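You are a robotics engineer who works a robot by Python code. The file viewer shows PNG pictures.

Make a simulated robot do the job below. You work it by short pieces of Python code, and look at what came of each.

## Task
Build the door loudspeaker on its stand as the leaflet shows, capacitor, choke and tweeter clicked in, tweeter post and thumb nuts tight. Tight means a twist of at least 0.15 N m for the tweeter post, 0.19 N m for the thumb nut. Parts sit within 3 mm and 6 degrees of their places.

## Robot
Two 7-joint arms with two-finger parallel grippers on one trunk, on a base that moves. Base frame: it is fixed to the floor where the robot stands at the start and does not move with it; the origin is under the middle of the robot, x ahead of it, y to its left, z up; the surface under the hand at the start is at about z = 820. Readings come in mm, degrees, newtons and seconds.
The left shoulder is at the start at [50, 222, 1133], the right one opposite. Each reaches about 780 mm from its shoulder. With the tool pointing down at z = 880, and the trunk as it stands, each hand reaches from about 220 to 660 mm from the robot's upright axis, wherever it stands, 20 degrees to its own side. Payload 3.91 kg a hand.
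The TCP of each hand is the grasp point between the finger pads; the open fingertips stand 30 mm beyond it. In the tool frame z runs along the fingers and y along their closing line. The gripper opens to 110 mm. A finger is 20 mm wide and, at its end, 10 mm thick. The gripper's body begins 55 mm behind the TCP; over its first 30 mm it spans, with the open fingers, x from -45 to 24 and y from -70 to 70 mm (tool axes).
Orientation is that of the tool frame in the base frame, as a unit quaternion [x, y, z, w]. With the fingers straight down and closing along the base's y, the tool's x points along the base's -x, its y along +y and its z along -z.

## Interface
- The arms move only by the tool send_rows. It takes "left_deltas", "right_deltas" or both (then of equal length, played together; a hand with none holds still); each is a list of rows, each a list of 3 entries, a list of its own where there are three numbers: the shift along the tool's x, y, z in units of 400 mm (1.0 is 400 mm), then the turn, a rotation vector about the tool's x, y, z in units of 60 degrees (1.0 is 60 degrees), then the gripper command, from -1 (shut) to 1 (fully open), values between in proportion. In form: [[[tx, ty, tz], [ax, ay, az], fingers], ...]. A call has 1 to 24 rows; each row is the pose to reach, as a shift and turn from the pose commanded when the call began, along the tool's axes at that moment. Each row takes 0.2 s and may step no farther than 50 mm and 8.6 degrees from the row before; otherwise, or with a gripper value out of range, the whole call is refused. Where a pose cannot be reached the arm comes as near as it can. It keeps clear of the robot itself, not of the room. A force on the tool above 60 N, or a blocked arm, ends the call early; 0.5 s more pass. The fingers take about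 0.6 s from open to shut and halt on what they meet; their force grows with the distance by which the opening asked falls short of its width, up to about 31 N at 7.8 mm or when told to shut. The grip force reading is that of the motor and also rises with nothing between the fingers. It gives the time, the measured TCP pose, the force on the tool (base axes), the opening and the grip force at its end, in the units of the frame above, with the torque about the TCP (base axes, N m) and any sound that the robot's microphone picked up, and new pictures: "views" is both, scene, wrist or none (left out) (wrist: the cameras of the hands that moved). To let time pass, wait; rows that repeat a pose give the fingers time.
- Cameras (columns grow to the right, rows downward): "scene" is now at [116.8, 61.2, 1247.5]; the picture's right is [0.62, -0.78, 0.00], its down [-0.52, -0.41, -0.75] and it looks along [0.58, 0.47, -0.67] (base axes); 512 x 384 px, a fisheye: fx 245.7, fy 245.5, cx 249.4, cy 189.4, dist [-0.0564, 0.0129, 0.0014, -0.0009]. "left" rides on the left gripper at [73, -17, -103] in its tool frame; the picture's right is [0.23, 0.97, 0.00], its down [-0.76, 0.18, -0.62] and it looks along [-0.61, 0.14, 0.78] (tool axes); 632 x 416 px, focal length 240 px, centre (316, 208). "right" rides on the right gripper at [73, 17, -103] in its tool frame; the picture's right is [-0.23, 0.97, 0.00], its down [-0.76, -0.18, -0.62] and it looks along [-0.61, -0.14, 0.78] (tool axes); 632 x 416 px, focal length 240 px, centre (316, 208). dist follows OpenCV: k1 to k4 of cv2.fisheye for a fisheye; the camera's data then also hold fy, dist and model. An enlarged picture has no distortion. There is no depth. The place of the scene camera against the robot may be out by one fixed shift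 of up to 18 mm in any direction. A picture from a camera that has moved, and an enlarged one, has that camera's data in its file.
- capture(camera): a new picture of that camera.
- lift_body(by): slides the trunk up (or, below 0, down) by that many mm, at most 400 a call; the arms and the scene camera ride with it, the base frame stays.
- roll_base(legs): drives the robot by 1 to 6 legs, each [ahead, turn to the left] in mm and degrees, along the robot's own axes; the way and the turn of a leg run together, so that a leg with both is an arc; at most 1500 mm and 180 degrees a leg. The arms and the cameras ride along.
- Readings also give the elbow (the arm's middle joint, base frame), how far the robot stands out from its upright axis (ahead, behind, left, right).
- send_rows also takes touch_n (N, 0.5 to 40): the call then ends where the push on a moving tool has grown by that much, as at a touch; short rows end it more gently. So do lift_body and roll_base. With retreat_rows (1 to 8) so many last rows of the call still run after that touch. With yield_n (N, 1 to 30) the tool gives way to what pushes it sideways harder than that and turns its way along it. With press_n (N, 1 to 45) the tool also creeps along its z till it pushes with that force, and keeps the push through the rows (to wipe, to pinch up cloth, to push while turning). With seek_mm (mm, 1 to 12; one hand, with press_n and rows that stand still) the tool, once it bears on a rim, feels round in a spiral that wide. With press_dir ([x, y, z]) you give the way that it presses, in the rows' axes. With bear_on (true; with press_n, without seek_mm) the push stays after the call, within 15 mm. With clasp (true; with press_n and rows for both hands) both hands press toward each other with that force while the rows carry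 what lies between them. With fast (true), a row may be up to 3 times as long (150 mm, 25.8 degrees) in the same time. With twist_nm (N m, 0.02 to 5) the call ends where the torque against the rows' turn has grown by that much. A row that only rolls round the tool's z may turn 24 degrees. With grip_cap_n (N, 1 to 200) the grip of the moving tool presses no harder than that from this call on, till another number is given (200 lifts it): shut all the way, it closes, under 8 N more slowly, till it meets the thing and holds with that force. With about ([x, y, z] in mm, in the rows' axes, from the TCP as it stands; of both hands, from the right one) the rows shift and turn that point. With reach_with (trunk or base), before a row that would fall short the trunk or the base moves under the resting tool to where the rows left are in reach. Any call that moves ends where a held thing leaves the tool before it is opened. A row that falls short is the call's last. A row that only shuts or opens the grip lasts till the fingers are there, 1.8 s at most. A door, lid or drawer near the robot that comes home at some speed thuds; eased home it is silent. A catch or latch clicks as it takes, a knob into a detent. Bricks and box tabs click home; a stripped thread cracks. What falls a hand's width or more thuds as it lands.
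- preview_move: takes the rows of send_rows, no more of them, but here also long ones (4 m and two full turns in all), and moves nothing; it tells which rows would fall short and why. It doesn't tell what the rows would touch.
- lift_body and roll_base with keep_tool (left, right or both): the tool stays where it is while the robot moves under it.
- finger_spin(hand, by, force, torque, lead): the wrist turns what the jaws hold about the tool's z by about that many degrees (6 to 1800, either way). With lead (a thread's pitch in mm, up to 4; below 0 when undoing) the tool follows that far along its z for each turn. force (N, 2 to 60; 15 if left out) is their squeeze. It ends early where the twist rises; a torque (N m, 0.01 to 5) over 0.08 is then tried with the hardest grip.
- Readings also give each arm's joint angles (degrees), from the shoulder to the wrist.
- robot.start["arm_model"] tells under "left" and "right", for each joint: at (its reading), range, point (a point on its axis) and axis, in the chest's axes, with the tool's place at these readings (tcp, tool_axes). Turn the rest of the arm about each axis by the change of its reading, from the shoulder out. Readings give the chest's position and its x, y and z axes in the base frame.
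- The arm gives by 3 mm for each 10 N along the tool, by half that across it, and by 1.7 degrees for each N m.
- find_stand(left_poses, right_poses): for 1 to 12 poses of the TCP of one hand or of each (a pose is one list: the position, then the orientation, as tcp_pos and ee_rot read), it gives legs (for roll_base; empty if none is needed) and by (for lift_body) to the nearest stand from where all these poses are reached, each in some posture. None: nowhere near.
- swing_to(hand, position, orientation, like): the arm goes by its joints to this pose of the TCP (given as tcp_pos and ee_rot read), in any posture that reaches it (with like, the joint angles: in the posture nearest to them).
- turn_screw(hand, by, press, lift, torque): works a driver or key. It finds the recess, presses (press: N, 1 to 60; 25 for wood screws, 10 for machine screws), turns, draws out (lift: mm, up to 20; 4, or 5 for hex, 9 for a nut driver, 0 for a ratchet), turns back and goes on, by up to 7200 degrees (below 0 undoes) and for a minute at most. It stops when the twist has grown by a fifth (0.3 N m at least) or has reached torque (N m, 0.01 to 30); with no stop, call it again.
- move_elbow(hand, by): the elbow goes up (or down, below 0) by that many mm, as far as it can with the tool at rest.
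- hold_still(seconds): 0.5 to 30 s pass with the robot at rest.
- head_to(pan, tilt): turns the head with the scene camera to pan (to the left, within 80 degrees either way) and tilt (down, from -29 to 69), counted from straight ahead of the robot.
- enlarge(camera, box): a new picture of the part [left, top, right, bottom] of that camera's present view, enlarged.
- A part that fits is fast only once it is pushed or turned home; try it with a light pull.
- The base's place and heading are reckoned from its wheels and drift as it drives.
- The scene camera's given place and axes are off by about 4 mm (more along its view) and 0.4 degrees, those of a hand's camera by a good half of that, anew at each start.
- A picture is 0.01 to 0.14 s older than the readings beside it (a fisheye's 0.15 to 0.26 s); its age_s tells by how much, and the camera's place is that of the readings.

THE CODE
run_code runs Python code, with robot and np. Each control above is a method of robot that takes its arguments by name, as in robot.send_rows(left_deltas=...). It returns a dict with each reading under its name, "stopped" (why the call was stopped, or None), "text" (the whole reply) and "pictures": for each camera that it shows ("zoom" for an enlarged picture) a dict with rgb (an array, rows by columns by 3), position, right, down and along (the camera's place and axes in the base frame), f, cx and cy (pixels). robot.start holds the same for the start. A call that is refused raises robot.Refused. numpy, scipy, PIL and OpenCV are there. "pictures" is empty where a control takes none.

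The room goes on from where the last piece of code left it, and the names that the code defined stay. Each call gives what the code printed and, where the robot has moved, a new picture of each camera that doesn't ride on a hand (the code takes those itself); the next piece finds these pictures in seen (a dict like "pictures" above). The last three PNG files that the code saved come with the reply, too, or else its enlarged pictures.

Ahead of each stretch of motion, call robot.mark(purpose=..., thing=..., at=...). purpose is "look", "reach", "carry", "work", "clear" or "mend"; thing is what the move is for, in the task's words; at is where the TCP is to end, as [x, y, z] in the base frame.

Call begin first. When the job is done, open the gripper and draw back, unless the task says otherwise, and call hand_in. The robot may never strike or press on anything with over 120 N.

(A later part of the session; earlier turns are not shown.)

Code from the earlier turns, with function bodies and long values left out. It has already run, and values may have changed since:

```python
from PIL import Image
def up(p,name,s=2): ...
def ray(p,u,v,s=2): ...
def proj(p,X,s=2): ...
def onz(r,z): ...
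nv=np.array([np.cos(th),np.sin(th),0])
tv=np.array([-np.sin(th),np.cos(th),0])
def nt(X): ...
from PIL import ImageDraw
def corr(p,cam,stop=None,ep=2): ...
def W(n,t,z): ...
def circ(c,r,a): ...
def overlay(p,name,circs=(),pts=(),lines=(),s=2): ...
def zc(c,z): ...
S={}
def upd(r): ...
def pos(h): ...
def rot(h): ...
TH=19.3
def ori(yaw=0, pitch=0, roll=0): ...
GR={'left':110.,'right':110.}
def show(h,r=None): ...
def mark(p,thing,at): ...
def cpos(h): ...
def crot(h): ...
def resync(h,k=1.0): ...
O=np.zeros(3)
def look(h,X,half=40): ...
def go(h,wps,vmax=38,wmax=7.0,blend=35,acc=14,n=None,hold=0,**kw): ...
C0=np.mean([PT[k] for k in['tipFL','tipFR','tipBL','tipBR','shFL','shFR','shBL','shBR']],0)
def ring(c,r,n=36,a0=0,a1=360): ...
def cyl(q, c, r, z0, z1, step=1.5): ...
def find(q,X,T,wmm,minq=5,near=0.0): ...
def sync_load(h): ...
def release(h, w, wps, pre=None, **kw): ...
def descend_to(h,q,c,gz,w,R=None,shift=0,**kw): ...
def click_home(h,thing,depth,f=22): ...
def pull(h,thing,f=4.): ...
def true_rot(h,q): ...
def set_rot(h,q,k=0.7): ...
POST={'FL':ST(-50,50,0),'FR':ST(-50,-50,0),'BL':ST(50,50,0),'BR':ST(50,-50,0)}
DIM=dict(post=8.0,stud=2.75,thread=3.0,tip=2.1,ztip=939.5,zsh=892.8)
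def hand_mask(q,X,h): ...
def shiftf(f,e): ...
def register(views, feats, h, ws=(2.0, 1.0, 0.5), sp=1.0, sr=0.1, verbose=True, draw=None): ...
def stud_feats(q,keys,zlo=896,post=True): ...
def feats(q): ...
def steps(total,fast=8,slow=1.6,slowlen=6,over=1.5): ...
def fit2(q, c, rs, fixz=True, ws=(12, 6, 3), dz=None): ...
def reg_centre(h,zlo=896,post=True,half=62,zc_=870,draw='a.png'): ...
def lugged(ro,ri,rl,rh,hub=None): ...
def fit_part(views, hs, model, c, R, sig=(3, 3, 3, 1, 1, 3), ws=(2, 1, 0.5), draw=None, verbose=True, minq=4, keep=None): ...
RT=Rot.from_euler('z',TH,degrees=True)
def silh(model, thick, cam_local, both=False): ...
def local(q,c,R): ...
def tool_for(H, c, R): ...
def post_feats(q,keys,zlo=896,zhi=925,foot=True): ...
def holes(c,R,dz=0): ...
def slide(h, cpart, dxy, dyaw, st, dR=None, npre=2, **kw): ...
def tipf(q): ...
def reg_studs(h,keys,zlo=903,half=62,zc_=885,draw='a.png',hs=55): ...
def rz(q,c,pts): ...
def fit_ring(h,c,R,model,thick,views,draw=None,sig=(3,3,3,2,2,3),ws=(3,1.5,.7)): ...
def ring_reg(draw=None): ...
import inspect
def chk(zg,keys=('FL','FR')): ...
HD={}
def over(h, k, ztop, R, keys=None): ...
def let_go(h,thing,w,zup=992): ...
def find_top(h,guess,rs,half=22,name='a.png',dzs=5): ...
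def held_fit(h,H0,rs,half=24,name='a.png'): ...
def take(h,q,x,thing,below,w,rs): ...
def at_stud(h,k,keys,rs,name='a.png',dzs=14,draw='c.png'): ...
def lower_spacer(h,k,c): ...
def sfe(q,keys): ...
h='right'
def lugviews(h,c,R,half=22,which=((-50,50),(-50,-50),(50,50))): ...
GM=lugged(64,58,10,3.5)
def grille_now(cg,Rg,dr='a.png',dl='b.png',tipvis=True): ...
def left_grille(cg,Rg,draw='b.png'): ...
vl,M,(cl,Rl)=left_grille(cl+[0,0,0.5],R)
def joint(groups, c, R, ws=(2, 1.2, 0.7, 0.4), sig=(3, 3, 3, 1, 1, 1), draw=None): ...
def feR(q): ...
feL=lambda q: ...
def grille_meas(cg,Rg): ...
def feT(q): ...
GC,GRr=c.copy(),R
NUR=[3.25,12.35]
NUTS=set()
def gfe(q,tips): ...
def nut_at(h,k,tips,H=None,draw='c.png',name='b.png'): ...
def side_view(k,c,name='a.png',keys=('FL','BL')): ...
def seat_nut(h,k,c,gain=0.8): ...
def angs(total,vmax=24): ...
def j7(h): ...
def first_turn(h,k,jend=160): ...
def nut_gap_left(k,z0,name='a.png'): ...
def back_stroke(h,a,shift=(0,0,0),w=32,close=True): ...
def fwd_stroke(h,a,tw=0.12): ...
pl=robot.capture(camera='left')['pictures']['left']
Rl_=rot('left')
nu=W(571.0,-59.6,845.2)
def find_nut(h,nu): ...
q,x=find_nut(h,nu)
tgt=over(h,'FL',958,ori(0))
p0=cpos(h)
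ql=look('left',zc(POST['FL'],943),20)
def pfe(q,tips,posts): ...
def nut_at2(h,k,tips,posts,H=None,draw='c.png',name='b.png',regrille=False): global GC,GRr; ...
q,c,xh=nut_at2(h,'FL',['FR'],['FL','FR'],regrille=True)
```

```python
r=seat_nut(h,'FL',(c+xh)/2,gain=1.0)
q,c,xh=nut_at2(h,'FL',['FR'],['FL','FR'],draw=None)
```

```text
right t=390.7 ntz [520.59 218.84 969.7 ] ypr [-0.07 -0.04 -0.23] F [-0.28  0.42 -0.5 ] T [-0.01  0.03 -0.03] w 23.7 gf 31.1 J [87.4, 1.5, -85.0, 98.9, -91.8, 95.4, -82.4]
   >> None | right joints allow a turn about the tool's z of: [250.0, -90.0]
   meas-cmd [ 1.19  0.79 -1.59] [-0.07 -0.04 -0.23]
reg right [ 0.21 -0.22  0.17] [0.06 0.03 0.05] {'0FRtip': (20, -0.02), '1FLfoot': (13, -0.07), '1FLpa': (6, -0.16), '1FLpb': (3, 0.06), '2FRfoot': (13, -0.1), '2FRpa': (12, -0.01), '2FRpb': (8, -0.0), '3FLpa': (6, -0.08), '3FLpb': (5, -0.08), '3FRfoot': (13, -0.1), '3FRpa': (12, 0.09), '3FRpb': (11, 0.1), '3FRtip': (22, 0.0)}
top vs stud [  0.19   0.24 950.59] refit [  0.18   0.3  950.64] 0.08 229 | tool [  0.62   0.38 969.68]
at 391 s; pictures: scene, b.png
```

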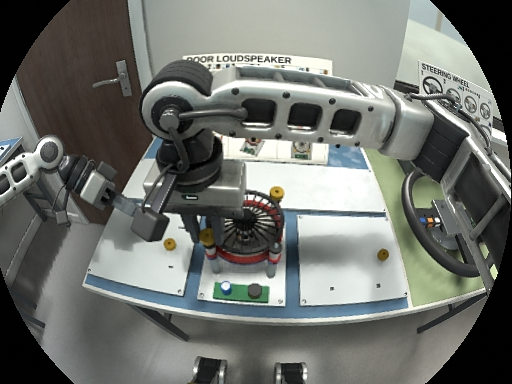

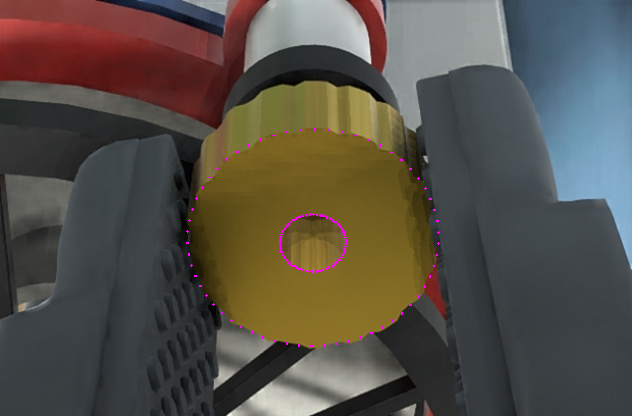

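```python
r=first_turn(h,'FL')
def nut_gap_left(k,z0,name='a.png',lugs=('0','1')):
    vl=[look('left',zc(POST[j],932),22) for j in ('FL','BL')]+[look('left',zc(POST[k],941),24)]
    def fe(q): return {k_:(GC+GRr.apply(X),GRr.apply(T)) for k_,(X,T) in M.items() if k_[0]!='h' and k_!='in'}
    # start from the last good correction of this resting camera
    vl0=vl; best=None
    for dz in (0,-1.5,-3,1.5):
        v=register([dict(q,position=q['position']+[0,0,dz]) for q in vl0],fe,'left',ws=(2,1.2,.7,.5),sp=3,verbose=False)
        n_=0
        for q in v[:2]:
            for X,T in fe(q).values(): n_+=find(q,X,T,0.25,near=0.3)[0].sum()
        if best is None or n_>best[0]: best=(n_,v)
    q=best[1][-1]; az=np.degrees(np.arctan2(*(q['position']-POST[k])[1::-1]))
    mod={'top':ring(O,12.35,30,az-TH-70,az-TH+70),'cb':ring([0,0,-14],7,24,az-TH-80,az-TH+80),'kb':ring([0,0,-10],12.35,30,az-TH-80,az-TH+80)}
    c,_=fit_part([q],['left'],mod,zc(POST[k],z0),RT,sig=(.3,.2,2,.01,.01,.01),ws=(1.2,.7,.4),draw=name,minq=3)
    return c
c=nut_gap_left('FL',949.3)
```

```text
right t=393.8 ntz [520.17 218.56 968.2 ] ypr [117.27   0.26  -0.02] F [0.5  1.73 4.  ] T [0.01 0.04 0.02] w 23.7 gf 31.1 J [84.7, 1.4, -82.9, 99.1, -94.1, 97.6, 160.3]
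   >> None | right joints allow a turn about the tool's z of: [10.0, -330.0]
part [519.62 218.14 949.25] yaw,pitch,roll [-0. -0.  0.] {'0top': (23, -0.0), '0cb': (24, 0.02), '0kb': (22, -0.01)}
at 394 s; pictures: scene, a.png
```

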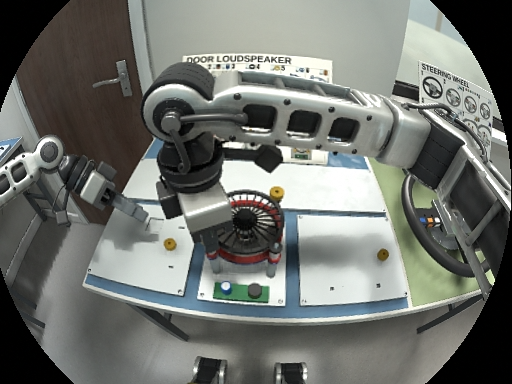

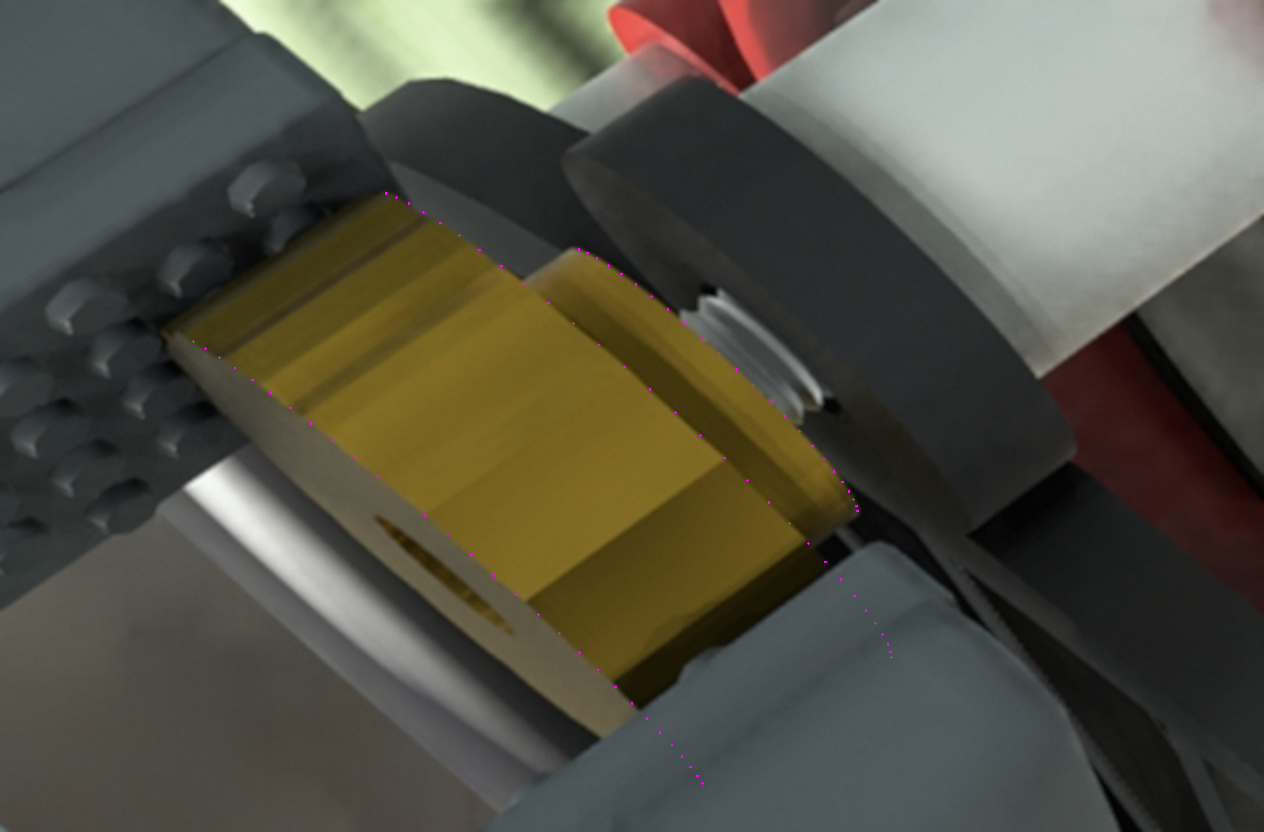

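```python
def tool_off(h,k):
    # TCP against the stud axis, from the held nut (which sits on the axis) and the side load
    F=np.array(S[h+'_wrist_force']); F[2]=0
    return -rot(h).apply([-HD[h][0],-HD[h][1],0])+F*0.15
def run_down(h,k,gap,margin=60):
    tot=gap*360-margin; n=int(np.ceil(tot/322)); a=tot/n; print('strokes',n,a)
    mark('work','thumb nut',zc(POST[k],965.5))
    sh=tool_off(h,k); sh[2]=0; Fz=S[h+'_wrist_force'][2]
    for i in range(n):
        back_stroke(h,a,sh+[0,0,max(0,Fz*0.33-0.9)] if i==0 else [0,0,-0.75])
        r=fwd_stroke(h,a)
        if r['stopped']: return r
    return r
r=run_down(h,'FL',2.8)
c=nut_gap_left('FL',946.6)
```

```text
strokes 3 315.99999999999994
right t=401.9 ntz [519.85 218.56 966.7 ] ypr [117.52   0.02   0.26] F [-3.28 -1.5   0.1 ] T [-0.02 -0.08  0.06] w 23.3 gf 30.9 J [83.7, 1.4, -83.2, 99.0, -95.0, 97.5, 159.8]
   >> None | right joints allow a turn about the tool's z of: [10.0, -330.0]
right t=410.6 ntz [520.35 218.18 967.2 ] ypr [117.63  -0.06  -0.15] F [-0.77 -1.    1.  ] T [ 0.08 -0.05 -0.05] w 24.0 gf 31.5 J [82.8, 1.5, -83.4, 99.3, -96.2, 97.4, 159.7]
   >> None | right joints allow a turn about the tool's z of: [10.0, -330.0]
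right t=419.1 ntz [520.72 217.41 966.  ] ypr [117.52   0.26  -0.02] F [-4.09  1.64  0.2 ] T [ 0.03 -0.02 -0.01] w 23.4 gf 31.1 J [81.7, 1.6, -83.2, 99.2, -97.2, 97.5, 159.5]
   >> None | right joints allow a turn about the tool's z of: [10.0, -330.0]
part [519.61 218.14 946.6 ] yaw,pitch,roll [ 0. -0. -0.] {'0top': (23, -0.0), '0cb': (24, -0.0), '0kb': (21, 0.01)}
at 419 s; pictures: scene, a.png
```

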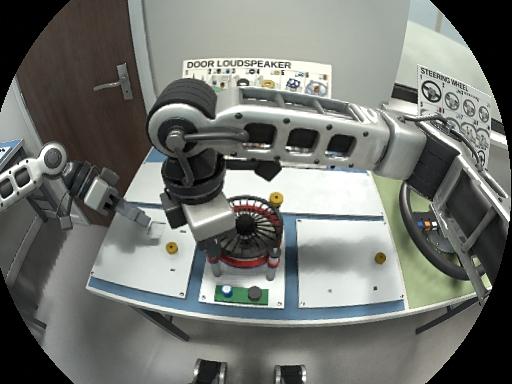

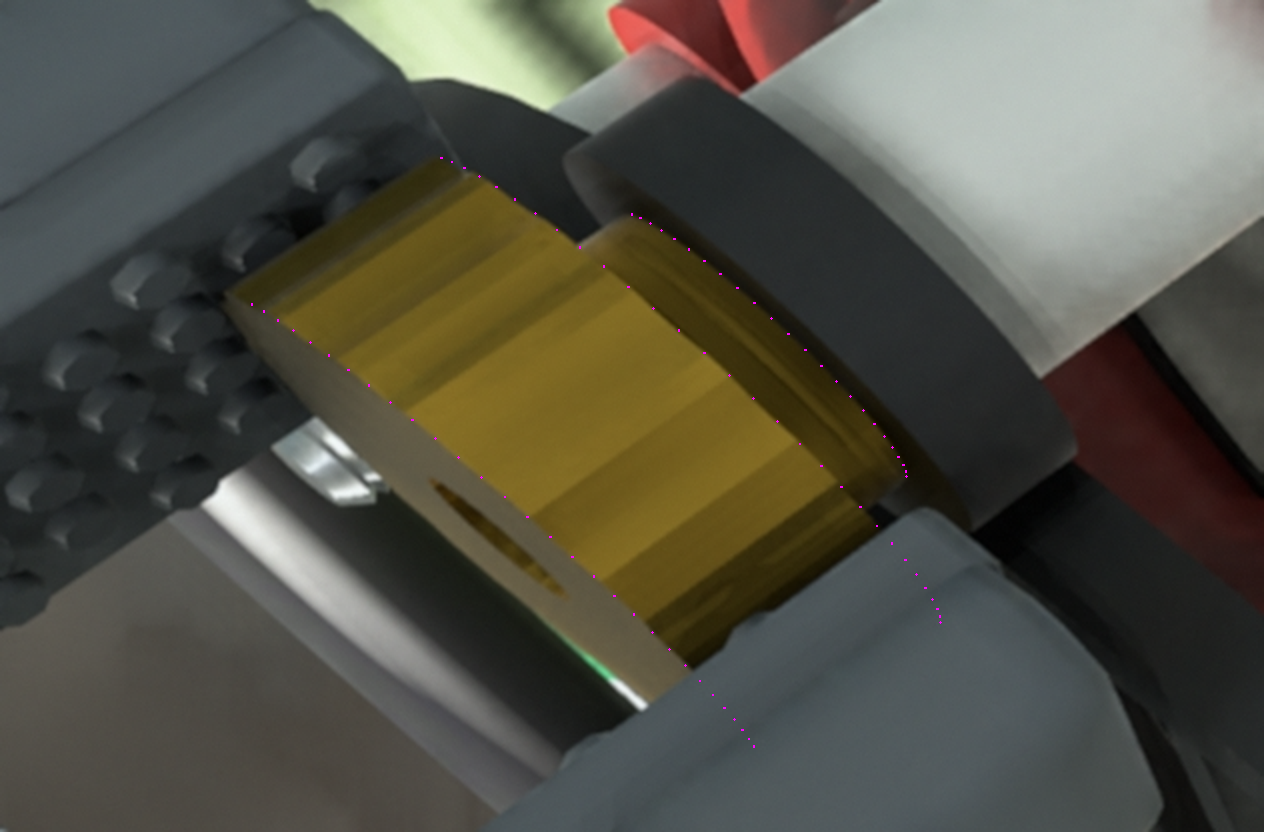

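```python
def tighten(h,k,by=150,back=230,tq=0.28):
    mark('work','thumb nut',zc(POST[k],965.5))
    if back:
        F=np.array(S[h+'_wrist_force']); F[2]=0
        back_stroke(h,back,F*0.1,close=False)
    r=upd(robot.finger_spin(hand=h,by=by,force=15,torque=tq,lead=1)); show(h,r); resync(h); GR[h]=S[h+'_grip_width']
    return r
r=tighten(h,'FL')
c=nut_gap_left('FL',946.3)
vl=[look('left',zc(POST[k],920),30) for k in ('FL','BL')]+[look('left',zc(C0,915),80),look('left',zc(POST['BR'],935),22)]
Image.fromarray(np.vstack([np.hstack([vl[0]['rgb'],vl[1]['rgb']]),np.hstack([vl[2]['rgb'],vl[3]['rgb']])]).astype('uint8')).save('b.png')
```

```text
right t=429.5 ntz [518.98 219.4  966.5 ] ypr [-162.36   -0.      0.  ] F [0.95 0.3  0.  ] T [-0.02 -0.03  0.  ] w 38.1 gf 0.1 J [85.6, 1.8, -87.0, 99.3, -93.8, 93.5, 80.0]
   >> None | fingers rolled: 150.0 / strokes: 2
part [519.56 218.14 946.36] yaw,pitch,roll [ 0. -0. -0.] {'0top': (10, -0.02), '0cb': (6, -0.05), '0kb': (11, 0.05)}
at 430 s; pictures: scene, a.png, b.png
```

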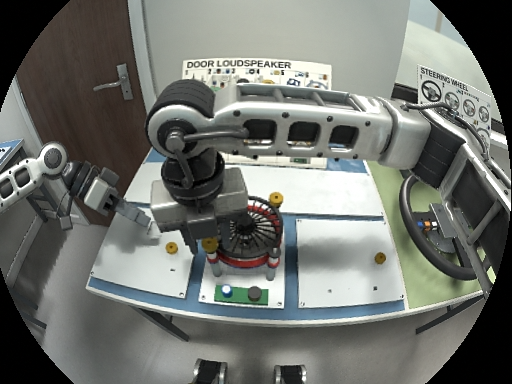

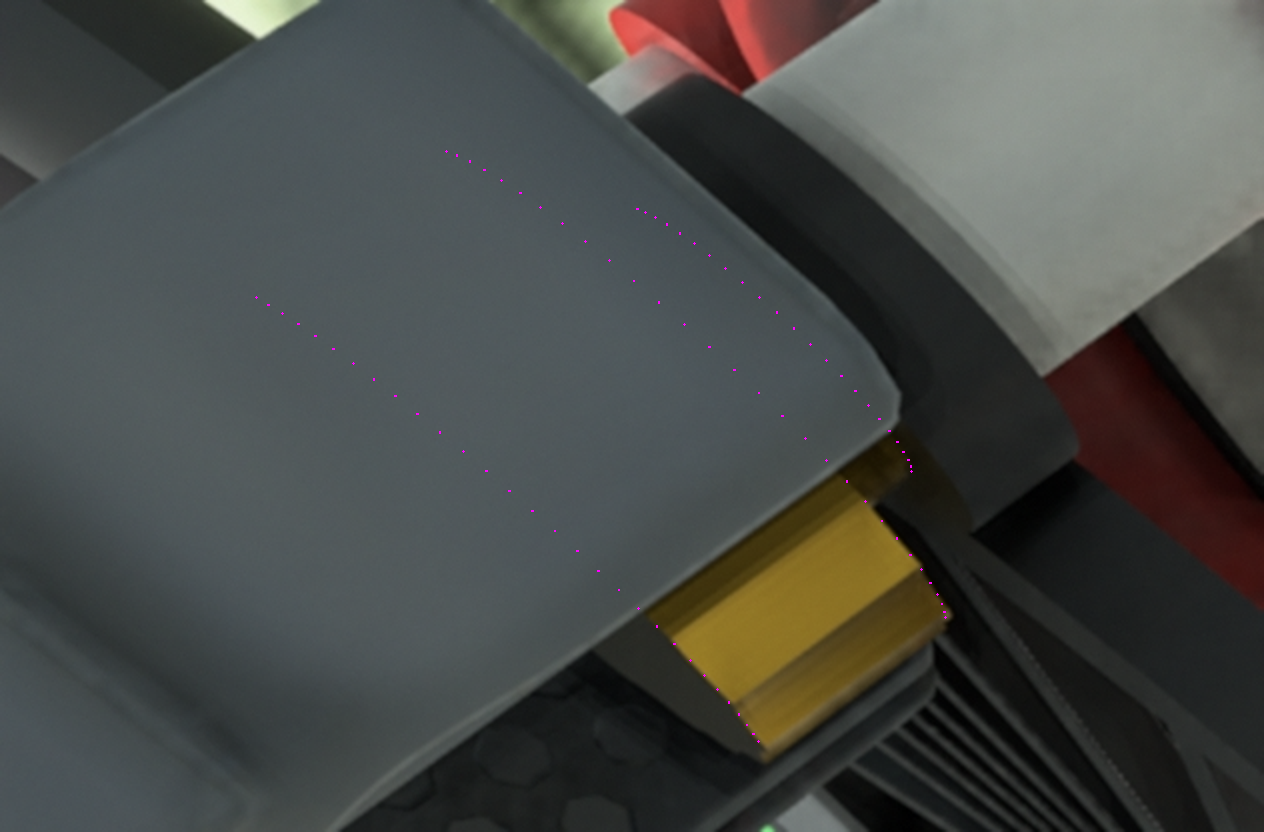

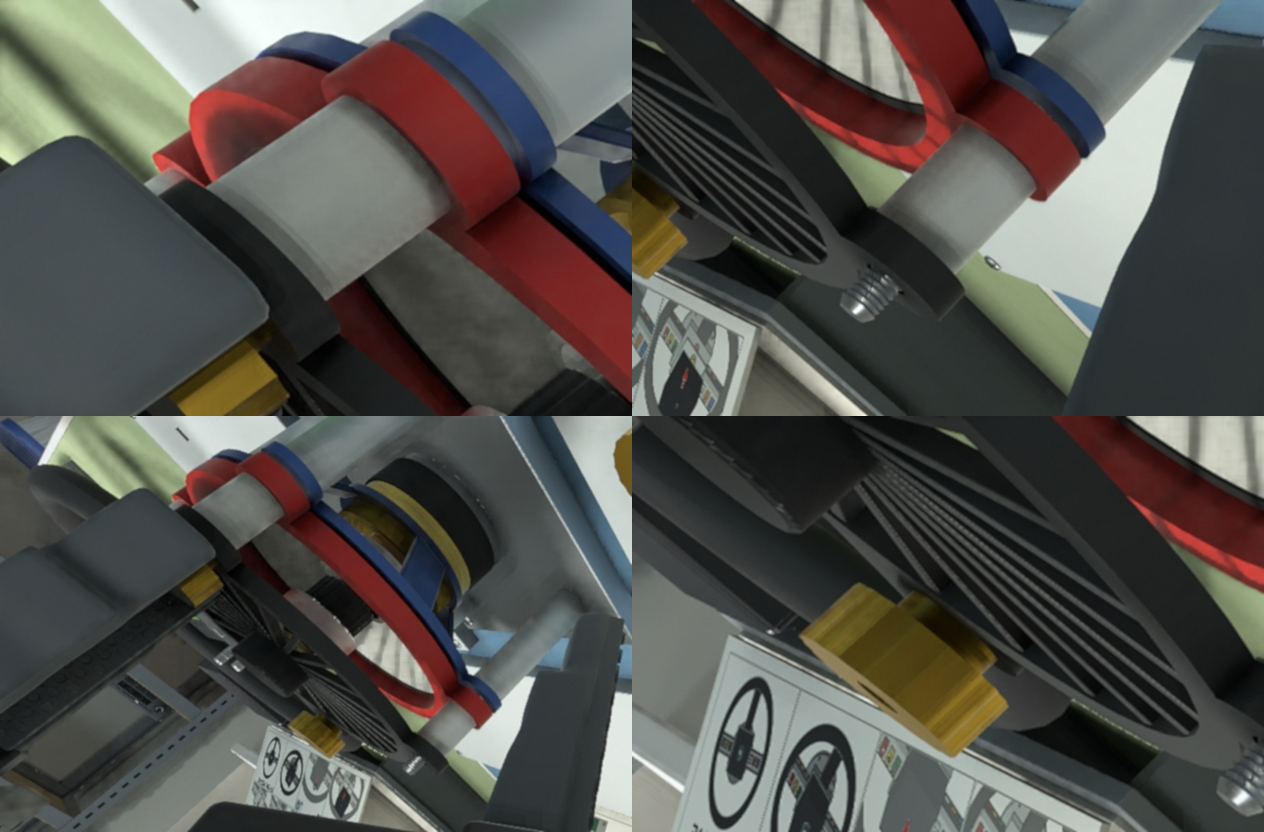

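```python
r=tighten(h,'FL',by=120,back=0)
c=nut_gap_left('FL',946.3)
vl=[look('left',zc(POST[k],920),30) for k in ('FL','BL')]+[look('left',zc(C0,915),80),look('left',zc(POST['BR'],935),22)]
Image.fromarray(np.vstack([np.hstack([vl[0]['rgb'],vl[1]['rgb']]),np.hstack([vl[2]['rgb'],vl[3]['rgb']])]).astype('uint8')).save('b.png')
```

```text
right t=442.6 ntz [519.15 219.87 966.4 ] ypr [137.97   0.13  -0.09] F [-0.12  0.57 -0.2 ] T [ 0.03 -0.01  0.  ] w 37.8 gf 0.1 J [84.8, 1.7, -86.3, 99.3, -94.6, 94.2, 139.7]
   >> None | fingers rolled: 120.0 / strokes: 2
part [519.7  218.14 946.33] yaw,pitch,roll [-0. -0. -0.] {'0top': (23, 0.02), '0cb': (24, -0.0), '0kb': (22, 0.01)}
at 443 s; pictures: scene, a.png, b.png
```

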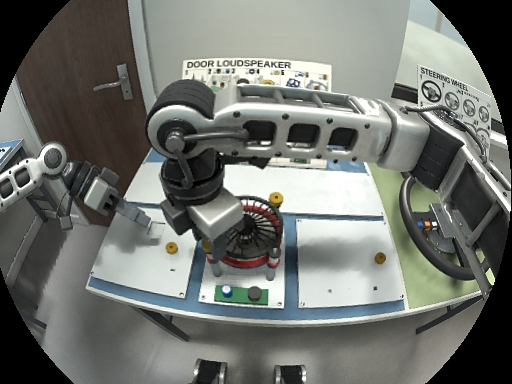

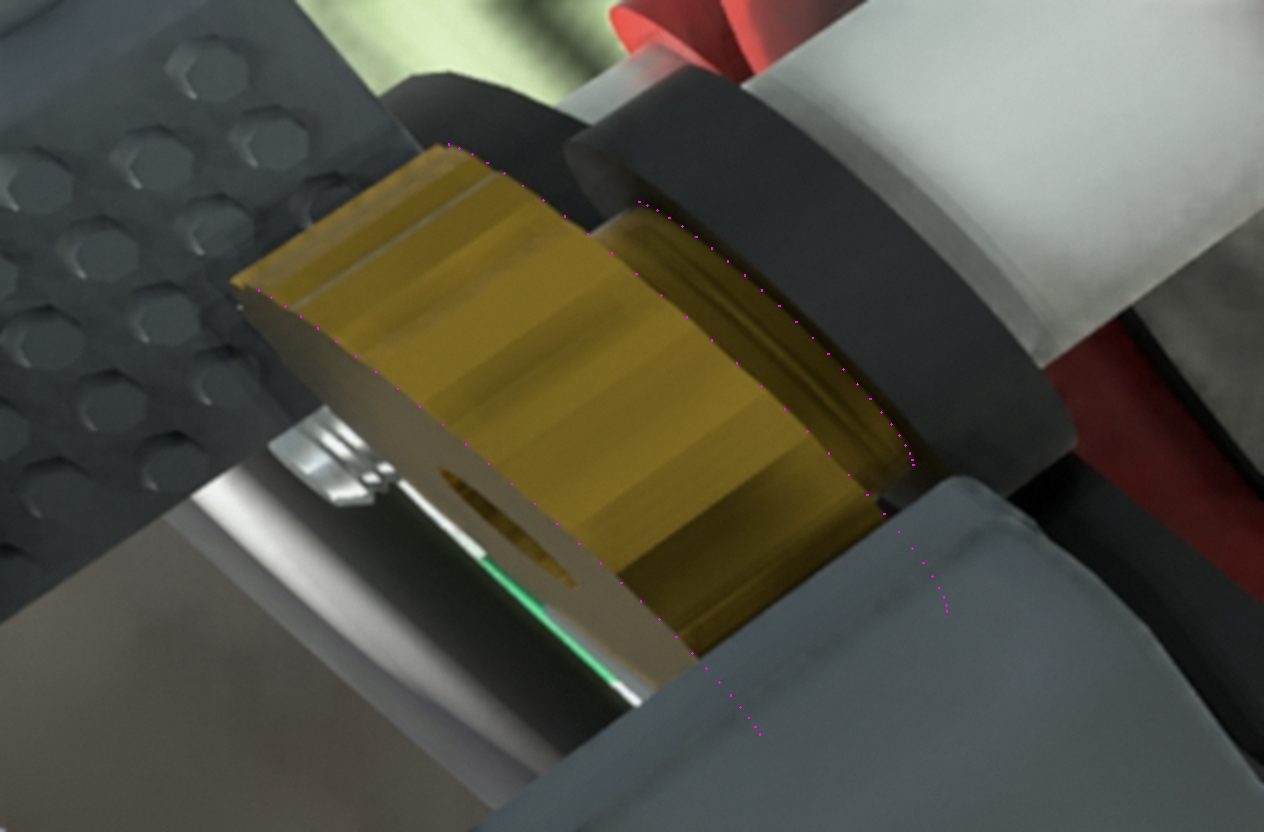

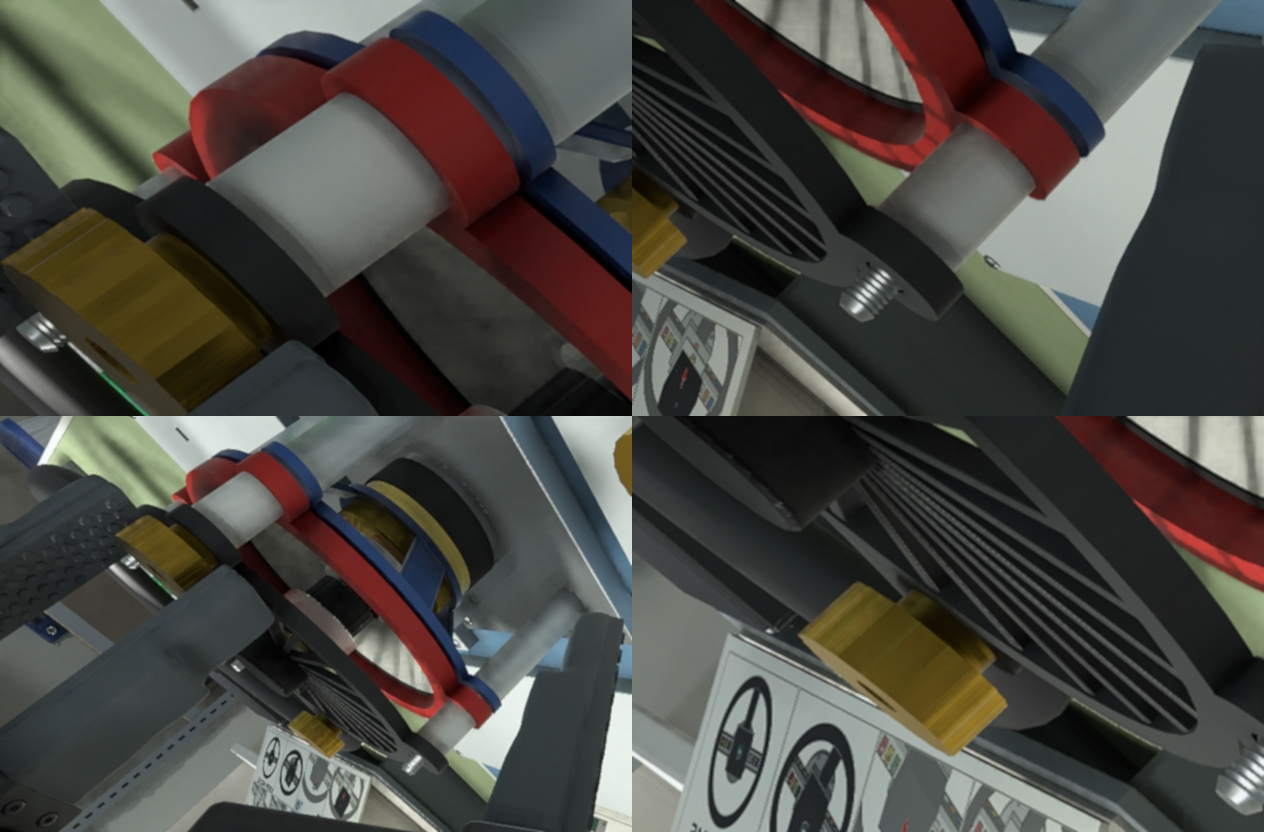

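```python
back_stroke(h,260,[0,0,0],close=True); show(h)
def slow_turn(h,a,tw,step=7.5):
    n=int(np.ceil(a/step)); rows=[[[0,0,0],[0,0,float(x_)/60],-1] for x_ in np.linspace(a/n,a,n)]
    j0=j7(h); r=upd(robot.send_rows(**{h+'_deltas':rows},views='none',twist_nm=tw)); resync(h); show(h,r); print('turned',round(j7(h)-j0,1),'torque z',S[h+'_torque'][2]); return r
r=slow_turn(h,90,0.26)
```

```text
right t=446.6 ntz [519.79 218.38 964.9 ] ypr [38.19  0.06  0.1 ] F [-0.73  0.04 -0.7 ] T [-0.02  0.01  0.02] w 23.9 gf 31.0 J [88.7, 1.9, -89.9, 99.1, -91.3, 90.1, -120.5]
right t=450.1 ntz [519.61 219.07 965.3 ] ypr [-21.48   0.11   0.12] F [0.05 1.04 1.3 ] T [-0.06  0.01 -0.08] w 23.1 gf 31.0 J [88.4, 1.9, -89.6, 99.5, -91.7, 90.5, -60.6]
   >> stopped in row 9 (right hand): the torque grew by the amount asked; the commanded pose is now the measured one | right joints allow a turn about the tool's z of: [230.0, -110.0] / stopped in row 9 (right hand): the torque grew by the amount asked; the commanded pose is now the measured one
turned 59.9 torque z -0.08
at 450 s; pictures: scene
```

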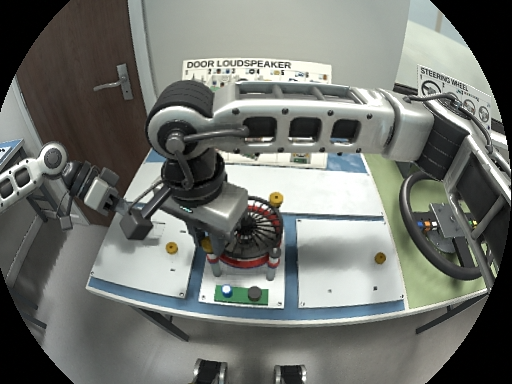

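```python
NUTS.add('FL')
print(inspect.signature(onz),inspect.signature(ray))
qs=look('scene',W(620,-190,870),110); up(qs,'a.png')
ps=corr(robot.capture(camera='scene')['pictures']['scene'],'scene','s2') if False else None
im=Image.open('a.png'); s_=im.width/qs['rgb'].shape[1]; d=ImageDraw.Draw(im)
for z,col in ((865+55,(255,0,255)),(831,(0,255,0))):
    P=[W(556.9+a,-117.6+b,z) for a,b in ((-24,-70),(45,-70),(45,70),(-24,70),(-24,-70))]
    d.line([tuple(v) for v in proj(qs,np.array(P),s_)],fill=col)
im.save('a.png')
ql=look('left',W(620,-250,900),160); up(ql,'b.png')
```

```text
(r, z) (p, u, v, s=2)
at 450 s; pictures: a.png, b.png
```

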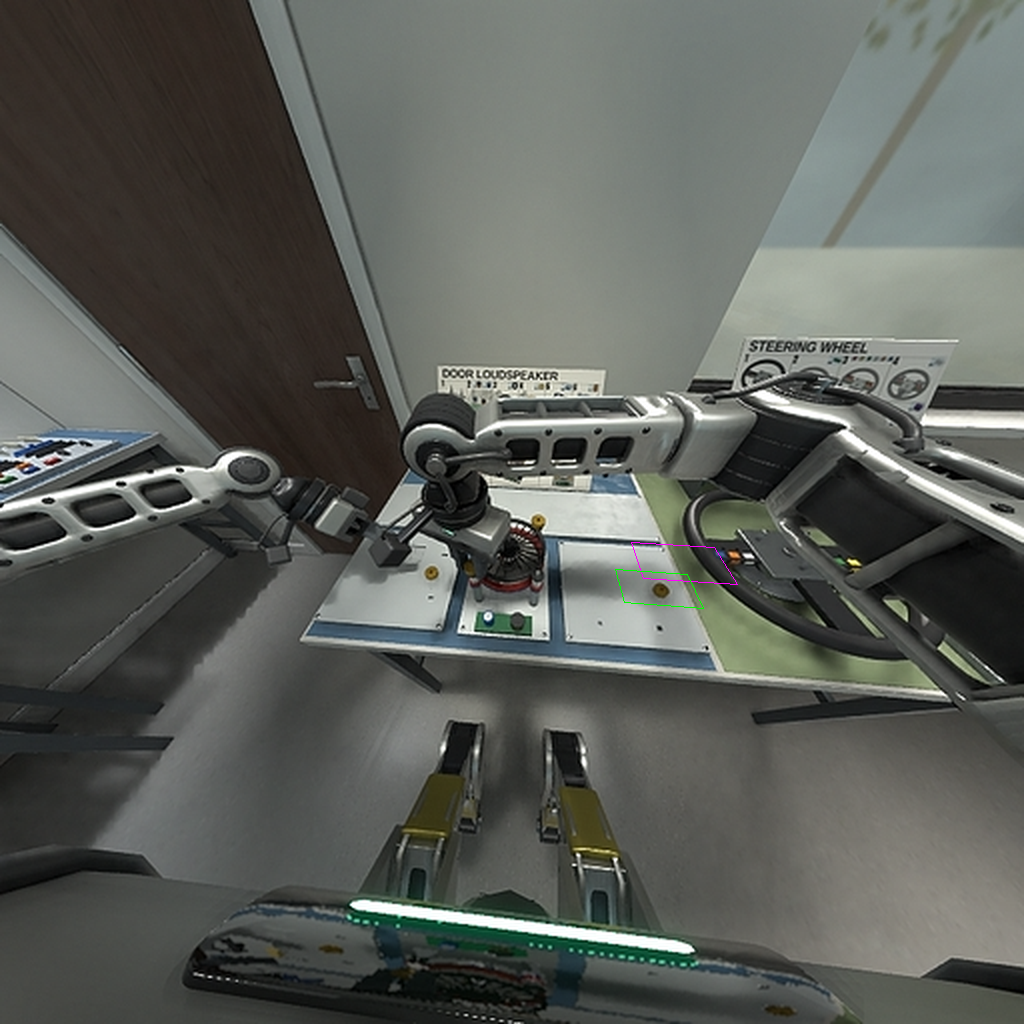

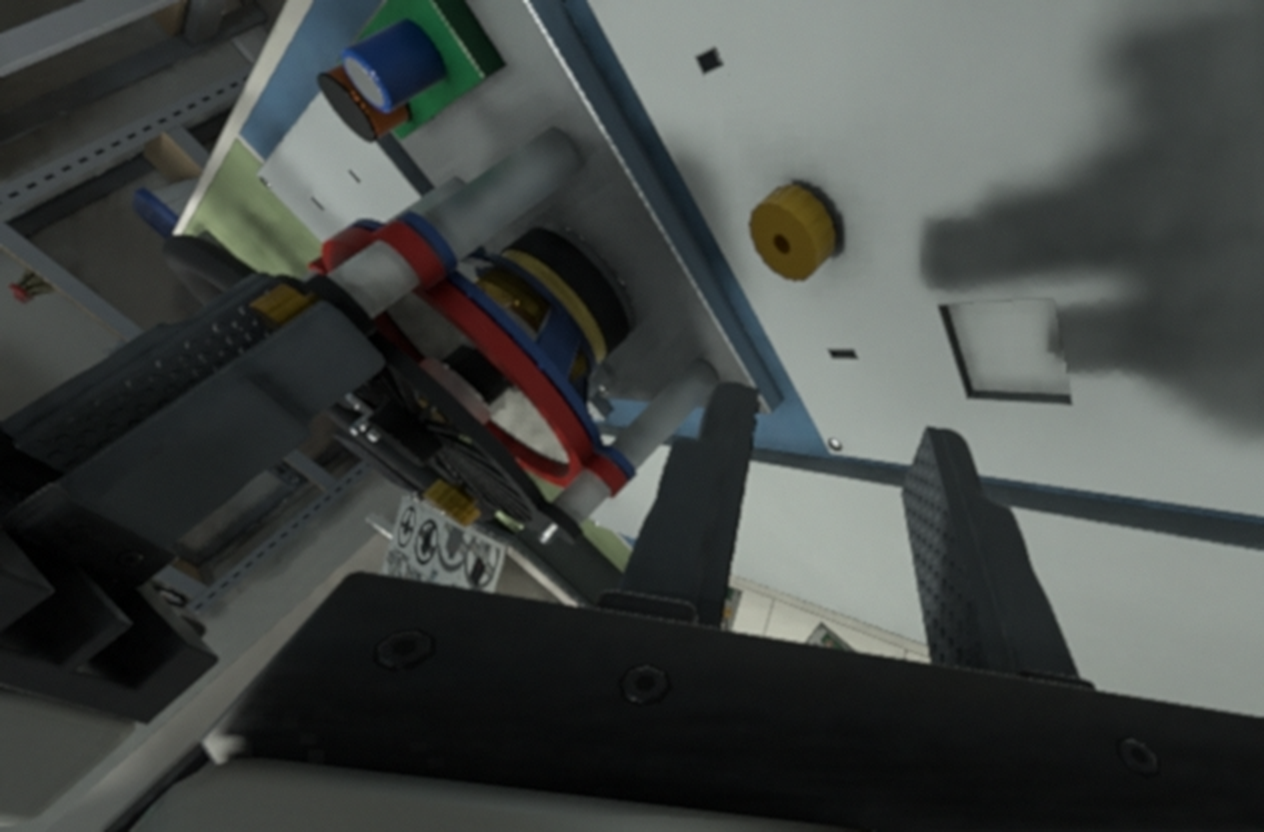

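```python
pts=[(700,493),(686,510),(683,530),(688,555),(703,582),(730,610),(770,636),(820,654),(870,660),(910,655)]
im=Image.open('b.png'); d=ImageDraw.Draw(im)
for z,col in ((850,(255,0,0)),(875,(0,255,0)),(900,(0,255,255)),(925,(255,0,255))):
    P=np.array([onz(ray(qs,u,v,s_),z) for u,v in pts]); N_=np.array([nt(p) for p in P])
    A=np.c_[2*N_[:,:2],np.ones(len(N_))]; sol=np.linalg.lstsq(A,(N_[:,:2]**2).sum(1),rcond=None)[0]; R_=np.sqrt(sol[2]+sol[0]**2+sol[1]**2)
    print(z,sol[:2].round(),round(R_),'near edge t',round(sol[1]+R_), N_[2:5,:2].round().tolist())
    cc=W(sol[0],sol[1],z)
    for u,v in proj(ql,circ(cc,R_,np.arange(0,360,4.)),2): d.ellipse([u-1,v-1,u+1,v+1],fill=col)
im.crop((100,150,700,650)).resize((1200,1000),Image.LANCZOS).save('b.png')
```

```text
850 [ 644. -375.] 188 near edge t -186 [[703.0, -211.0], [635.0, -193.0], [575.0, -195.0]]
875 [ 625. -343.] 177 near edge t -166 [[681.0, -190.0], [617.0, -173.0], [560.0, -175.0]]
900 [ 606. -311.] 165 near edge t -146 [[658.0, -168.0], [598.0, -152.0], [546.0, -154.0]]
925 [ 587. -280.] 154 near edge t -126 [[635.0, -146.0], [580.0, -132.0], [531.0, -133.0]]
at 450 s; pictures: b.png
```

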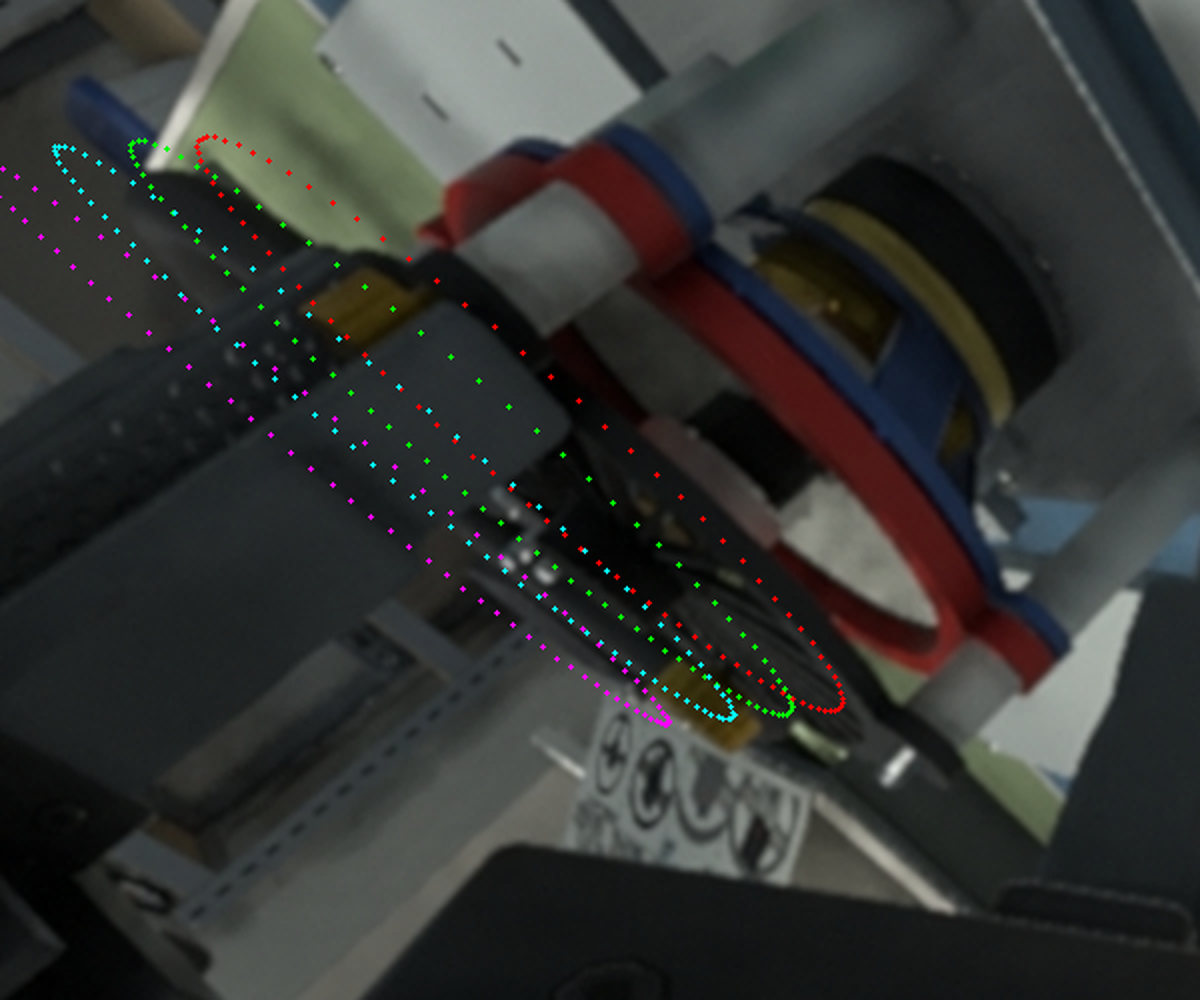

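```python
GR[h]=0
let_go(h,'thumb nut',36)
nu=W(556.9,-117.6,845.2)
mark('reach','thumb nut',zc(nu,897))
p0=cpos(h)
r=go(h,[(zc(p0,1000),crot(h),36),(W(553,-85,990),ori(0),36),(zc(nu,897),ori(0),36)],blend=22)
q,x=find_nut(h,nu)
pr=robot.capture(camera='right')['pictures']['right']; up(pr,'b.png')
im=Image.open('b.png'); d=ImageDraw.Draw(im)
for z,col,cn,ct,R_ in ((850,(255,0,0),644,-375,188),(875,(0,255,0),625,-343,177),(900,(0,255,255),606,-311,165)):
    X=circ(W(cn,ct,z),R_,np.arange(40,180,3.))
    for u,v in proj(pr,X,2): d.ellipse([u-1.5,v-1.5,u+1.5,v+1.5],fill=col)
im.save('b.png')
```

```text
right t=454.0 ntz [ 557.85 -117.69  896.6 ] ypr [ 0.04 -0.02 -0.11] F [ 0.6 -0.1  0. ] T [ 0.01  0.05 -0.01] w 36.2 gf 0.0 J [75.7, 65.0, -89.7, 119.7, -101.6, 82.1, -124.2]
   >> None | right joints allow a turn about the tool's z of: [300.0, -40.0]
   meas-cmd [ 0.95 -0.09 -0.4 ] [ 0.04 -0.02 -0.11]
nut [ 558.25 -118.54  845.45] 0.074 235 tool [ 558.69 -119.1   896.42]
at 454 s; pictures: scene, a.png, b.png
```

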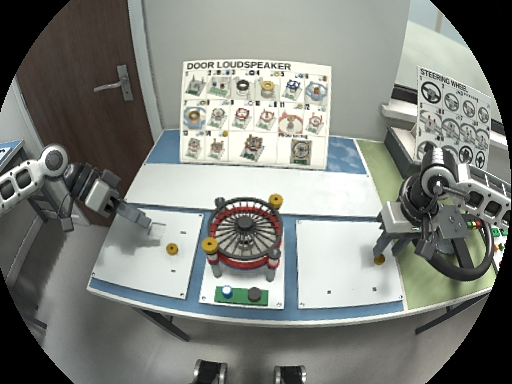

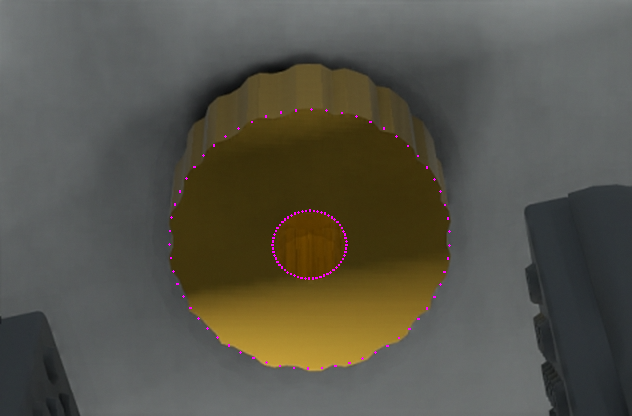

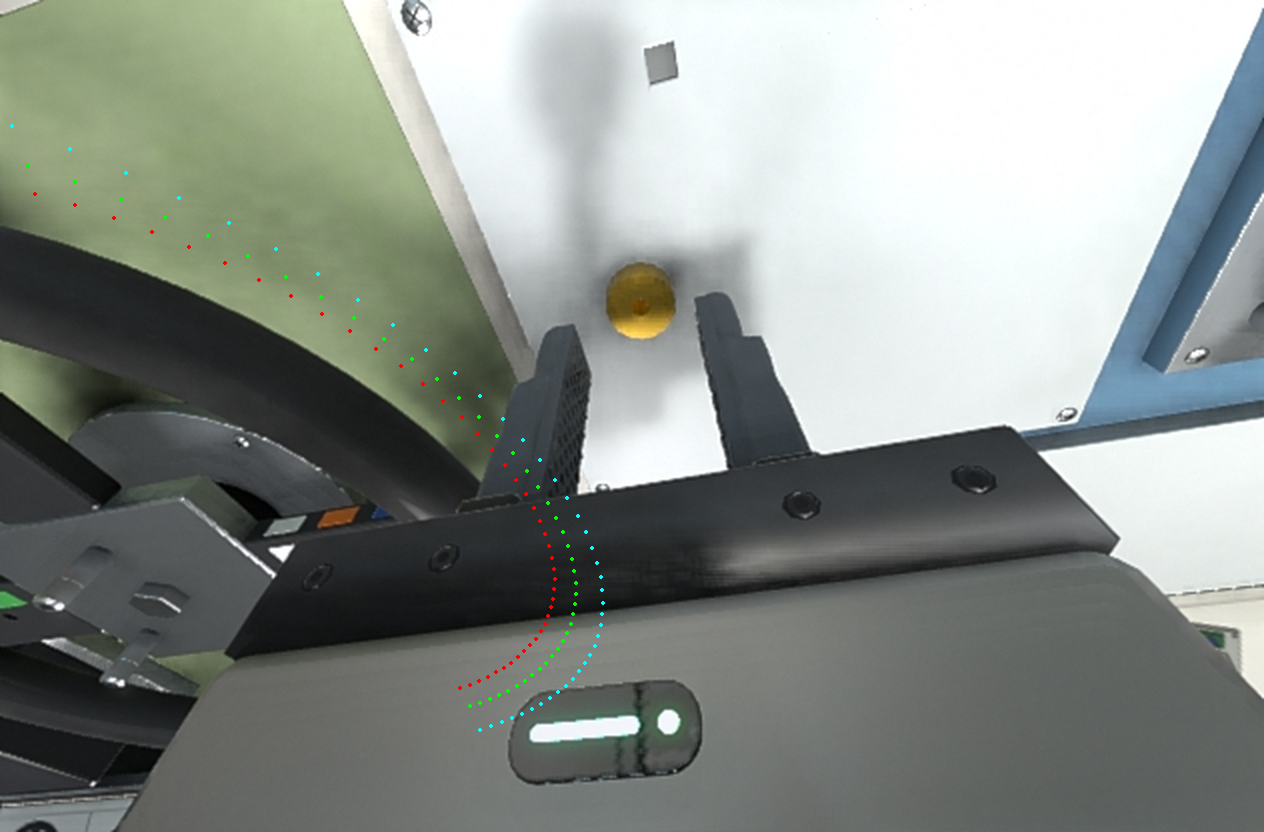

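```python
take(h,q,x,'thumb nut',19.5,35,NUR)
assert 22<S['right_grip_width']<26
tgt=over(h,'FR',958.5,ori(0)); mark('carry','thumb nut',tgt)
p0=cpos(h)
r=go(h,[(zc(p0,915),ori(0),0),(W(530,45,1000),ori(0),0),(zc(tgt,998),ori(0),0),(tgt,ori(0),0)],blend=20)
TGT='FR'
_pfe=pfe
def pfe(q,tips,posts):
    F=_pfe(q,[t_ for t_ in tips if t_ not in NUTS],posts)
    for k in tips:
        if k in NUTS: F[k+'nut']=ring(zc(POST[k],NZ[k]),3.25,24); F[k+'rim']=ring(zc(POST[k],NZ[k]),12.35,48)
    return F
NZ={'FL':945.7,'BR':946.4}
q,c,xh=nut_at2(h,'FR',['FL'],['FL','FR'])
ql=look('left',zc(POST['FR'],943),20); up(ql,'a.png')
```

```text
right t=455.5 ntz [ 558.39 -117.35  865.7 ] ypr [ 0.51  0.09 -0.13] F [-0.4   0.67 -0.3 ] T [ 0.04  0.03 -0.03] w 23.1 gf 31.1 J [72.1, 63.6, -91.5, 117.6, -105.5, 78.4, -124.4]
   >> None | right joints allow a turn about the tool's z of: [300.0, -50.0]
   meas-cmd [0.14 1.19 0.75] [ 0.51  0.09 -0.13]
held in tool [ 0.13 -0.14 20.41] 0.04 175
right t=458.2 ntz [518.35 118.96 978.3 ] ypr [0.51 0.04 0.23] F [ 0.44  0.06 -1.1 ] T [-0.01  0.    0.03] w 23.1 gf 30.9 J [86.7, 21.1, -86.2, 116.4, -91.7, 93.5, -84.9]
   >> None | right joints allow a turn about the tool's z of: [260.0, -80.0]
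   meas-cmd [-1.33  0.68 -0.61] [0.51 0.04 0.23]
reg right [ 0.03  0.36 -0.96] [0.06 0.02 0.07] {'0FLnut': (24, -0.01), '0FLrim': (48, -0.07), '1FLfoot': (14, 0.04), '1FLpa': (9, 0.02), '1FLpb': (12, 0.12), '1FLnut': (4, 0.02), '1FLrim': (8, 0.02), '2FRfoot': (14, 0.02), '2FRpa': (12, -0.09), '2FRpb': (6, 0.0), '3FLpa': (6, -0.08), '3FRfoot': (14, 0.1), '3FRpa': (12, 0.0), '3FRpb': (10, 0.1), '3FLnut': (5, -0.06), '3FLrim': (21, -0.0)}
top vs stud [ -1.48   1.66 956.92] refit [ -1.76   1.71 957.42] 0.057 231 | tool [ -1.33   1.75 977.34]
at 458 s; pictures: scene, c.png, b.png, a.png
```

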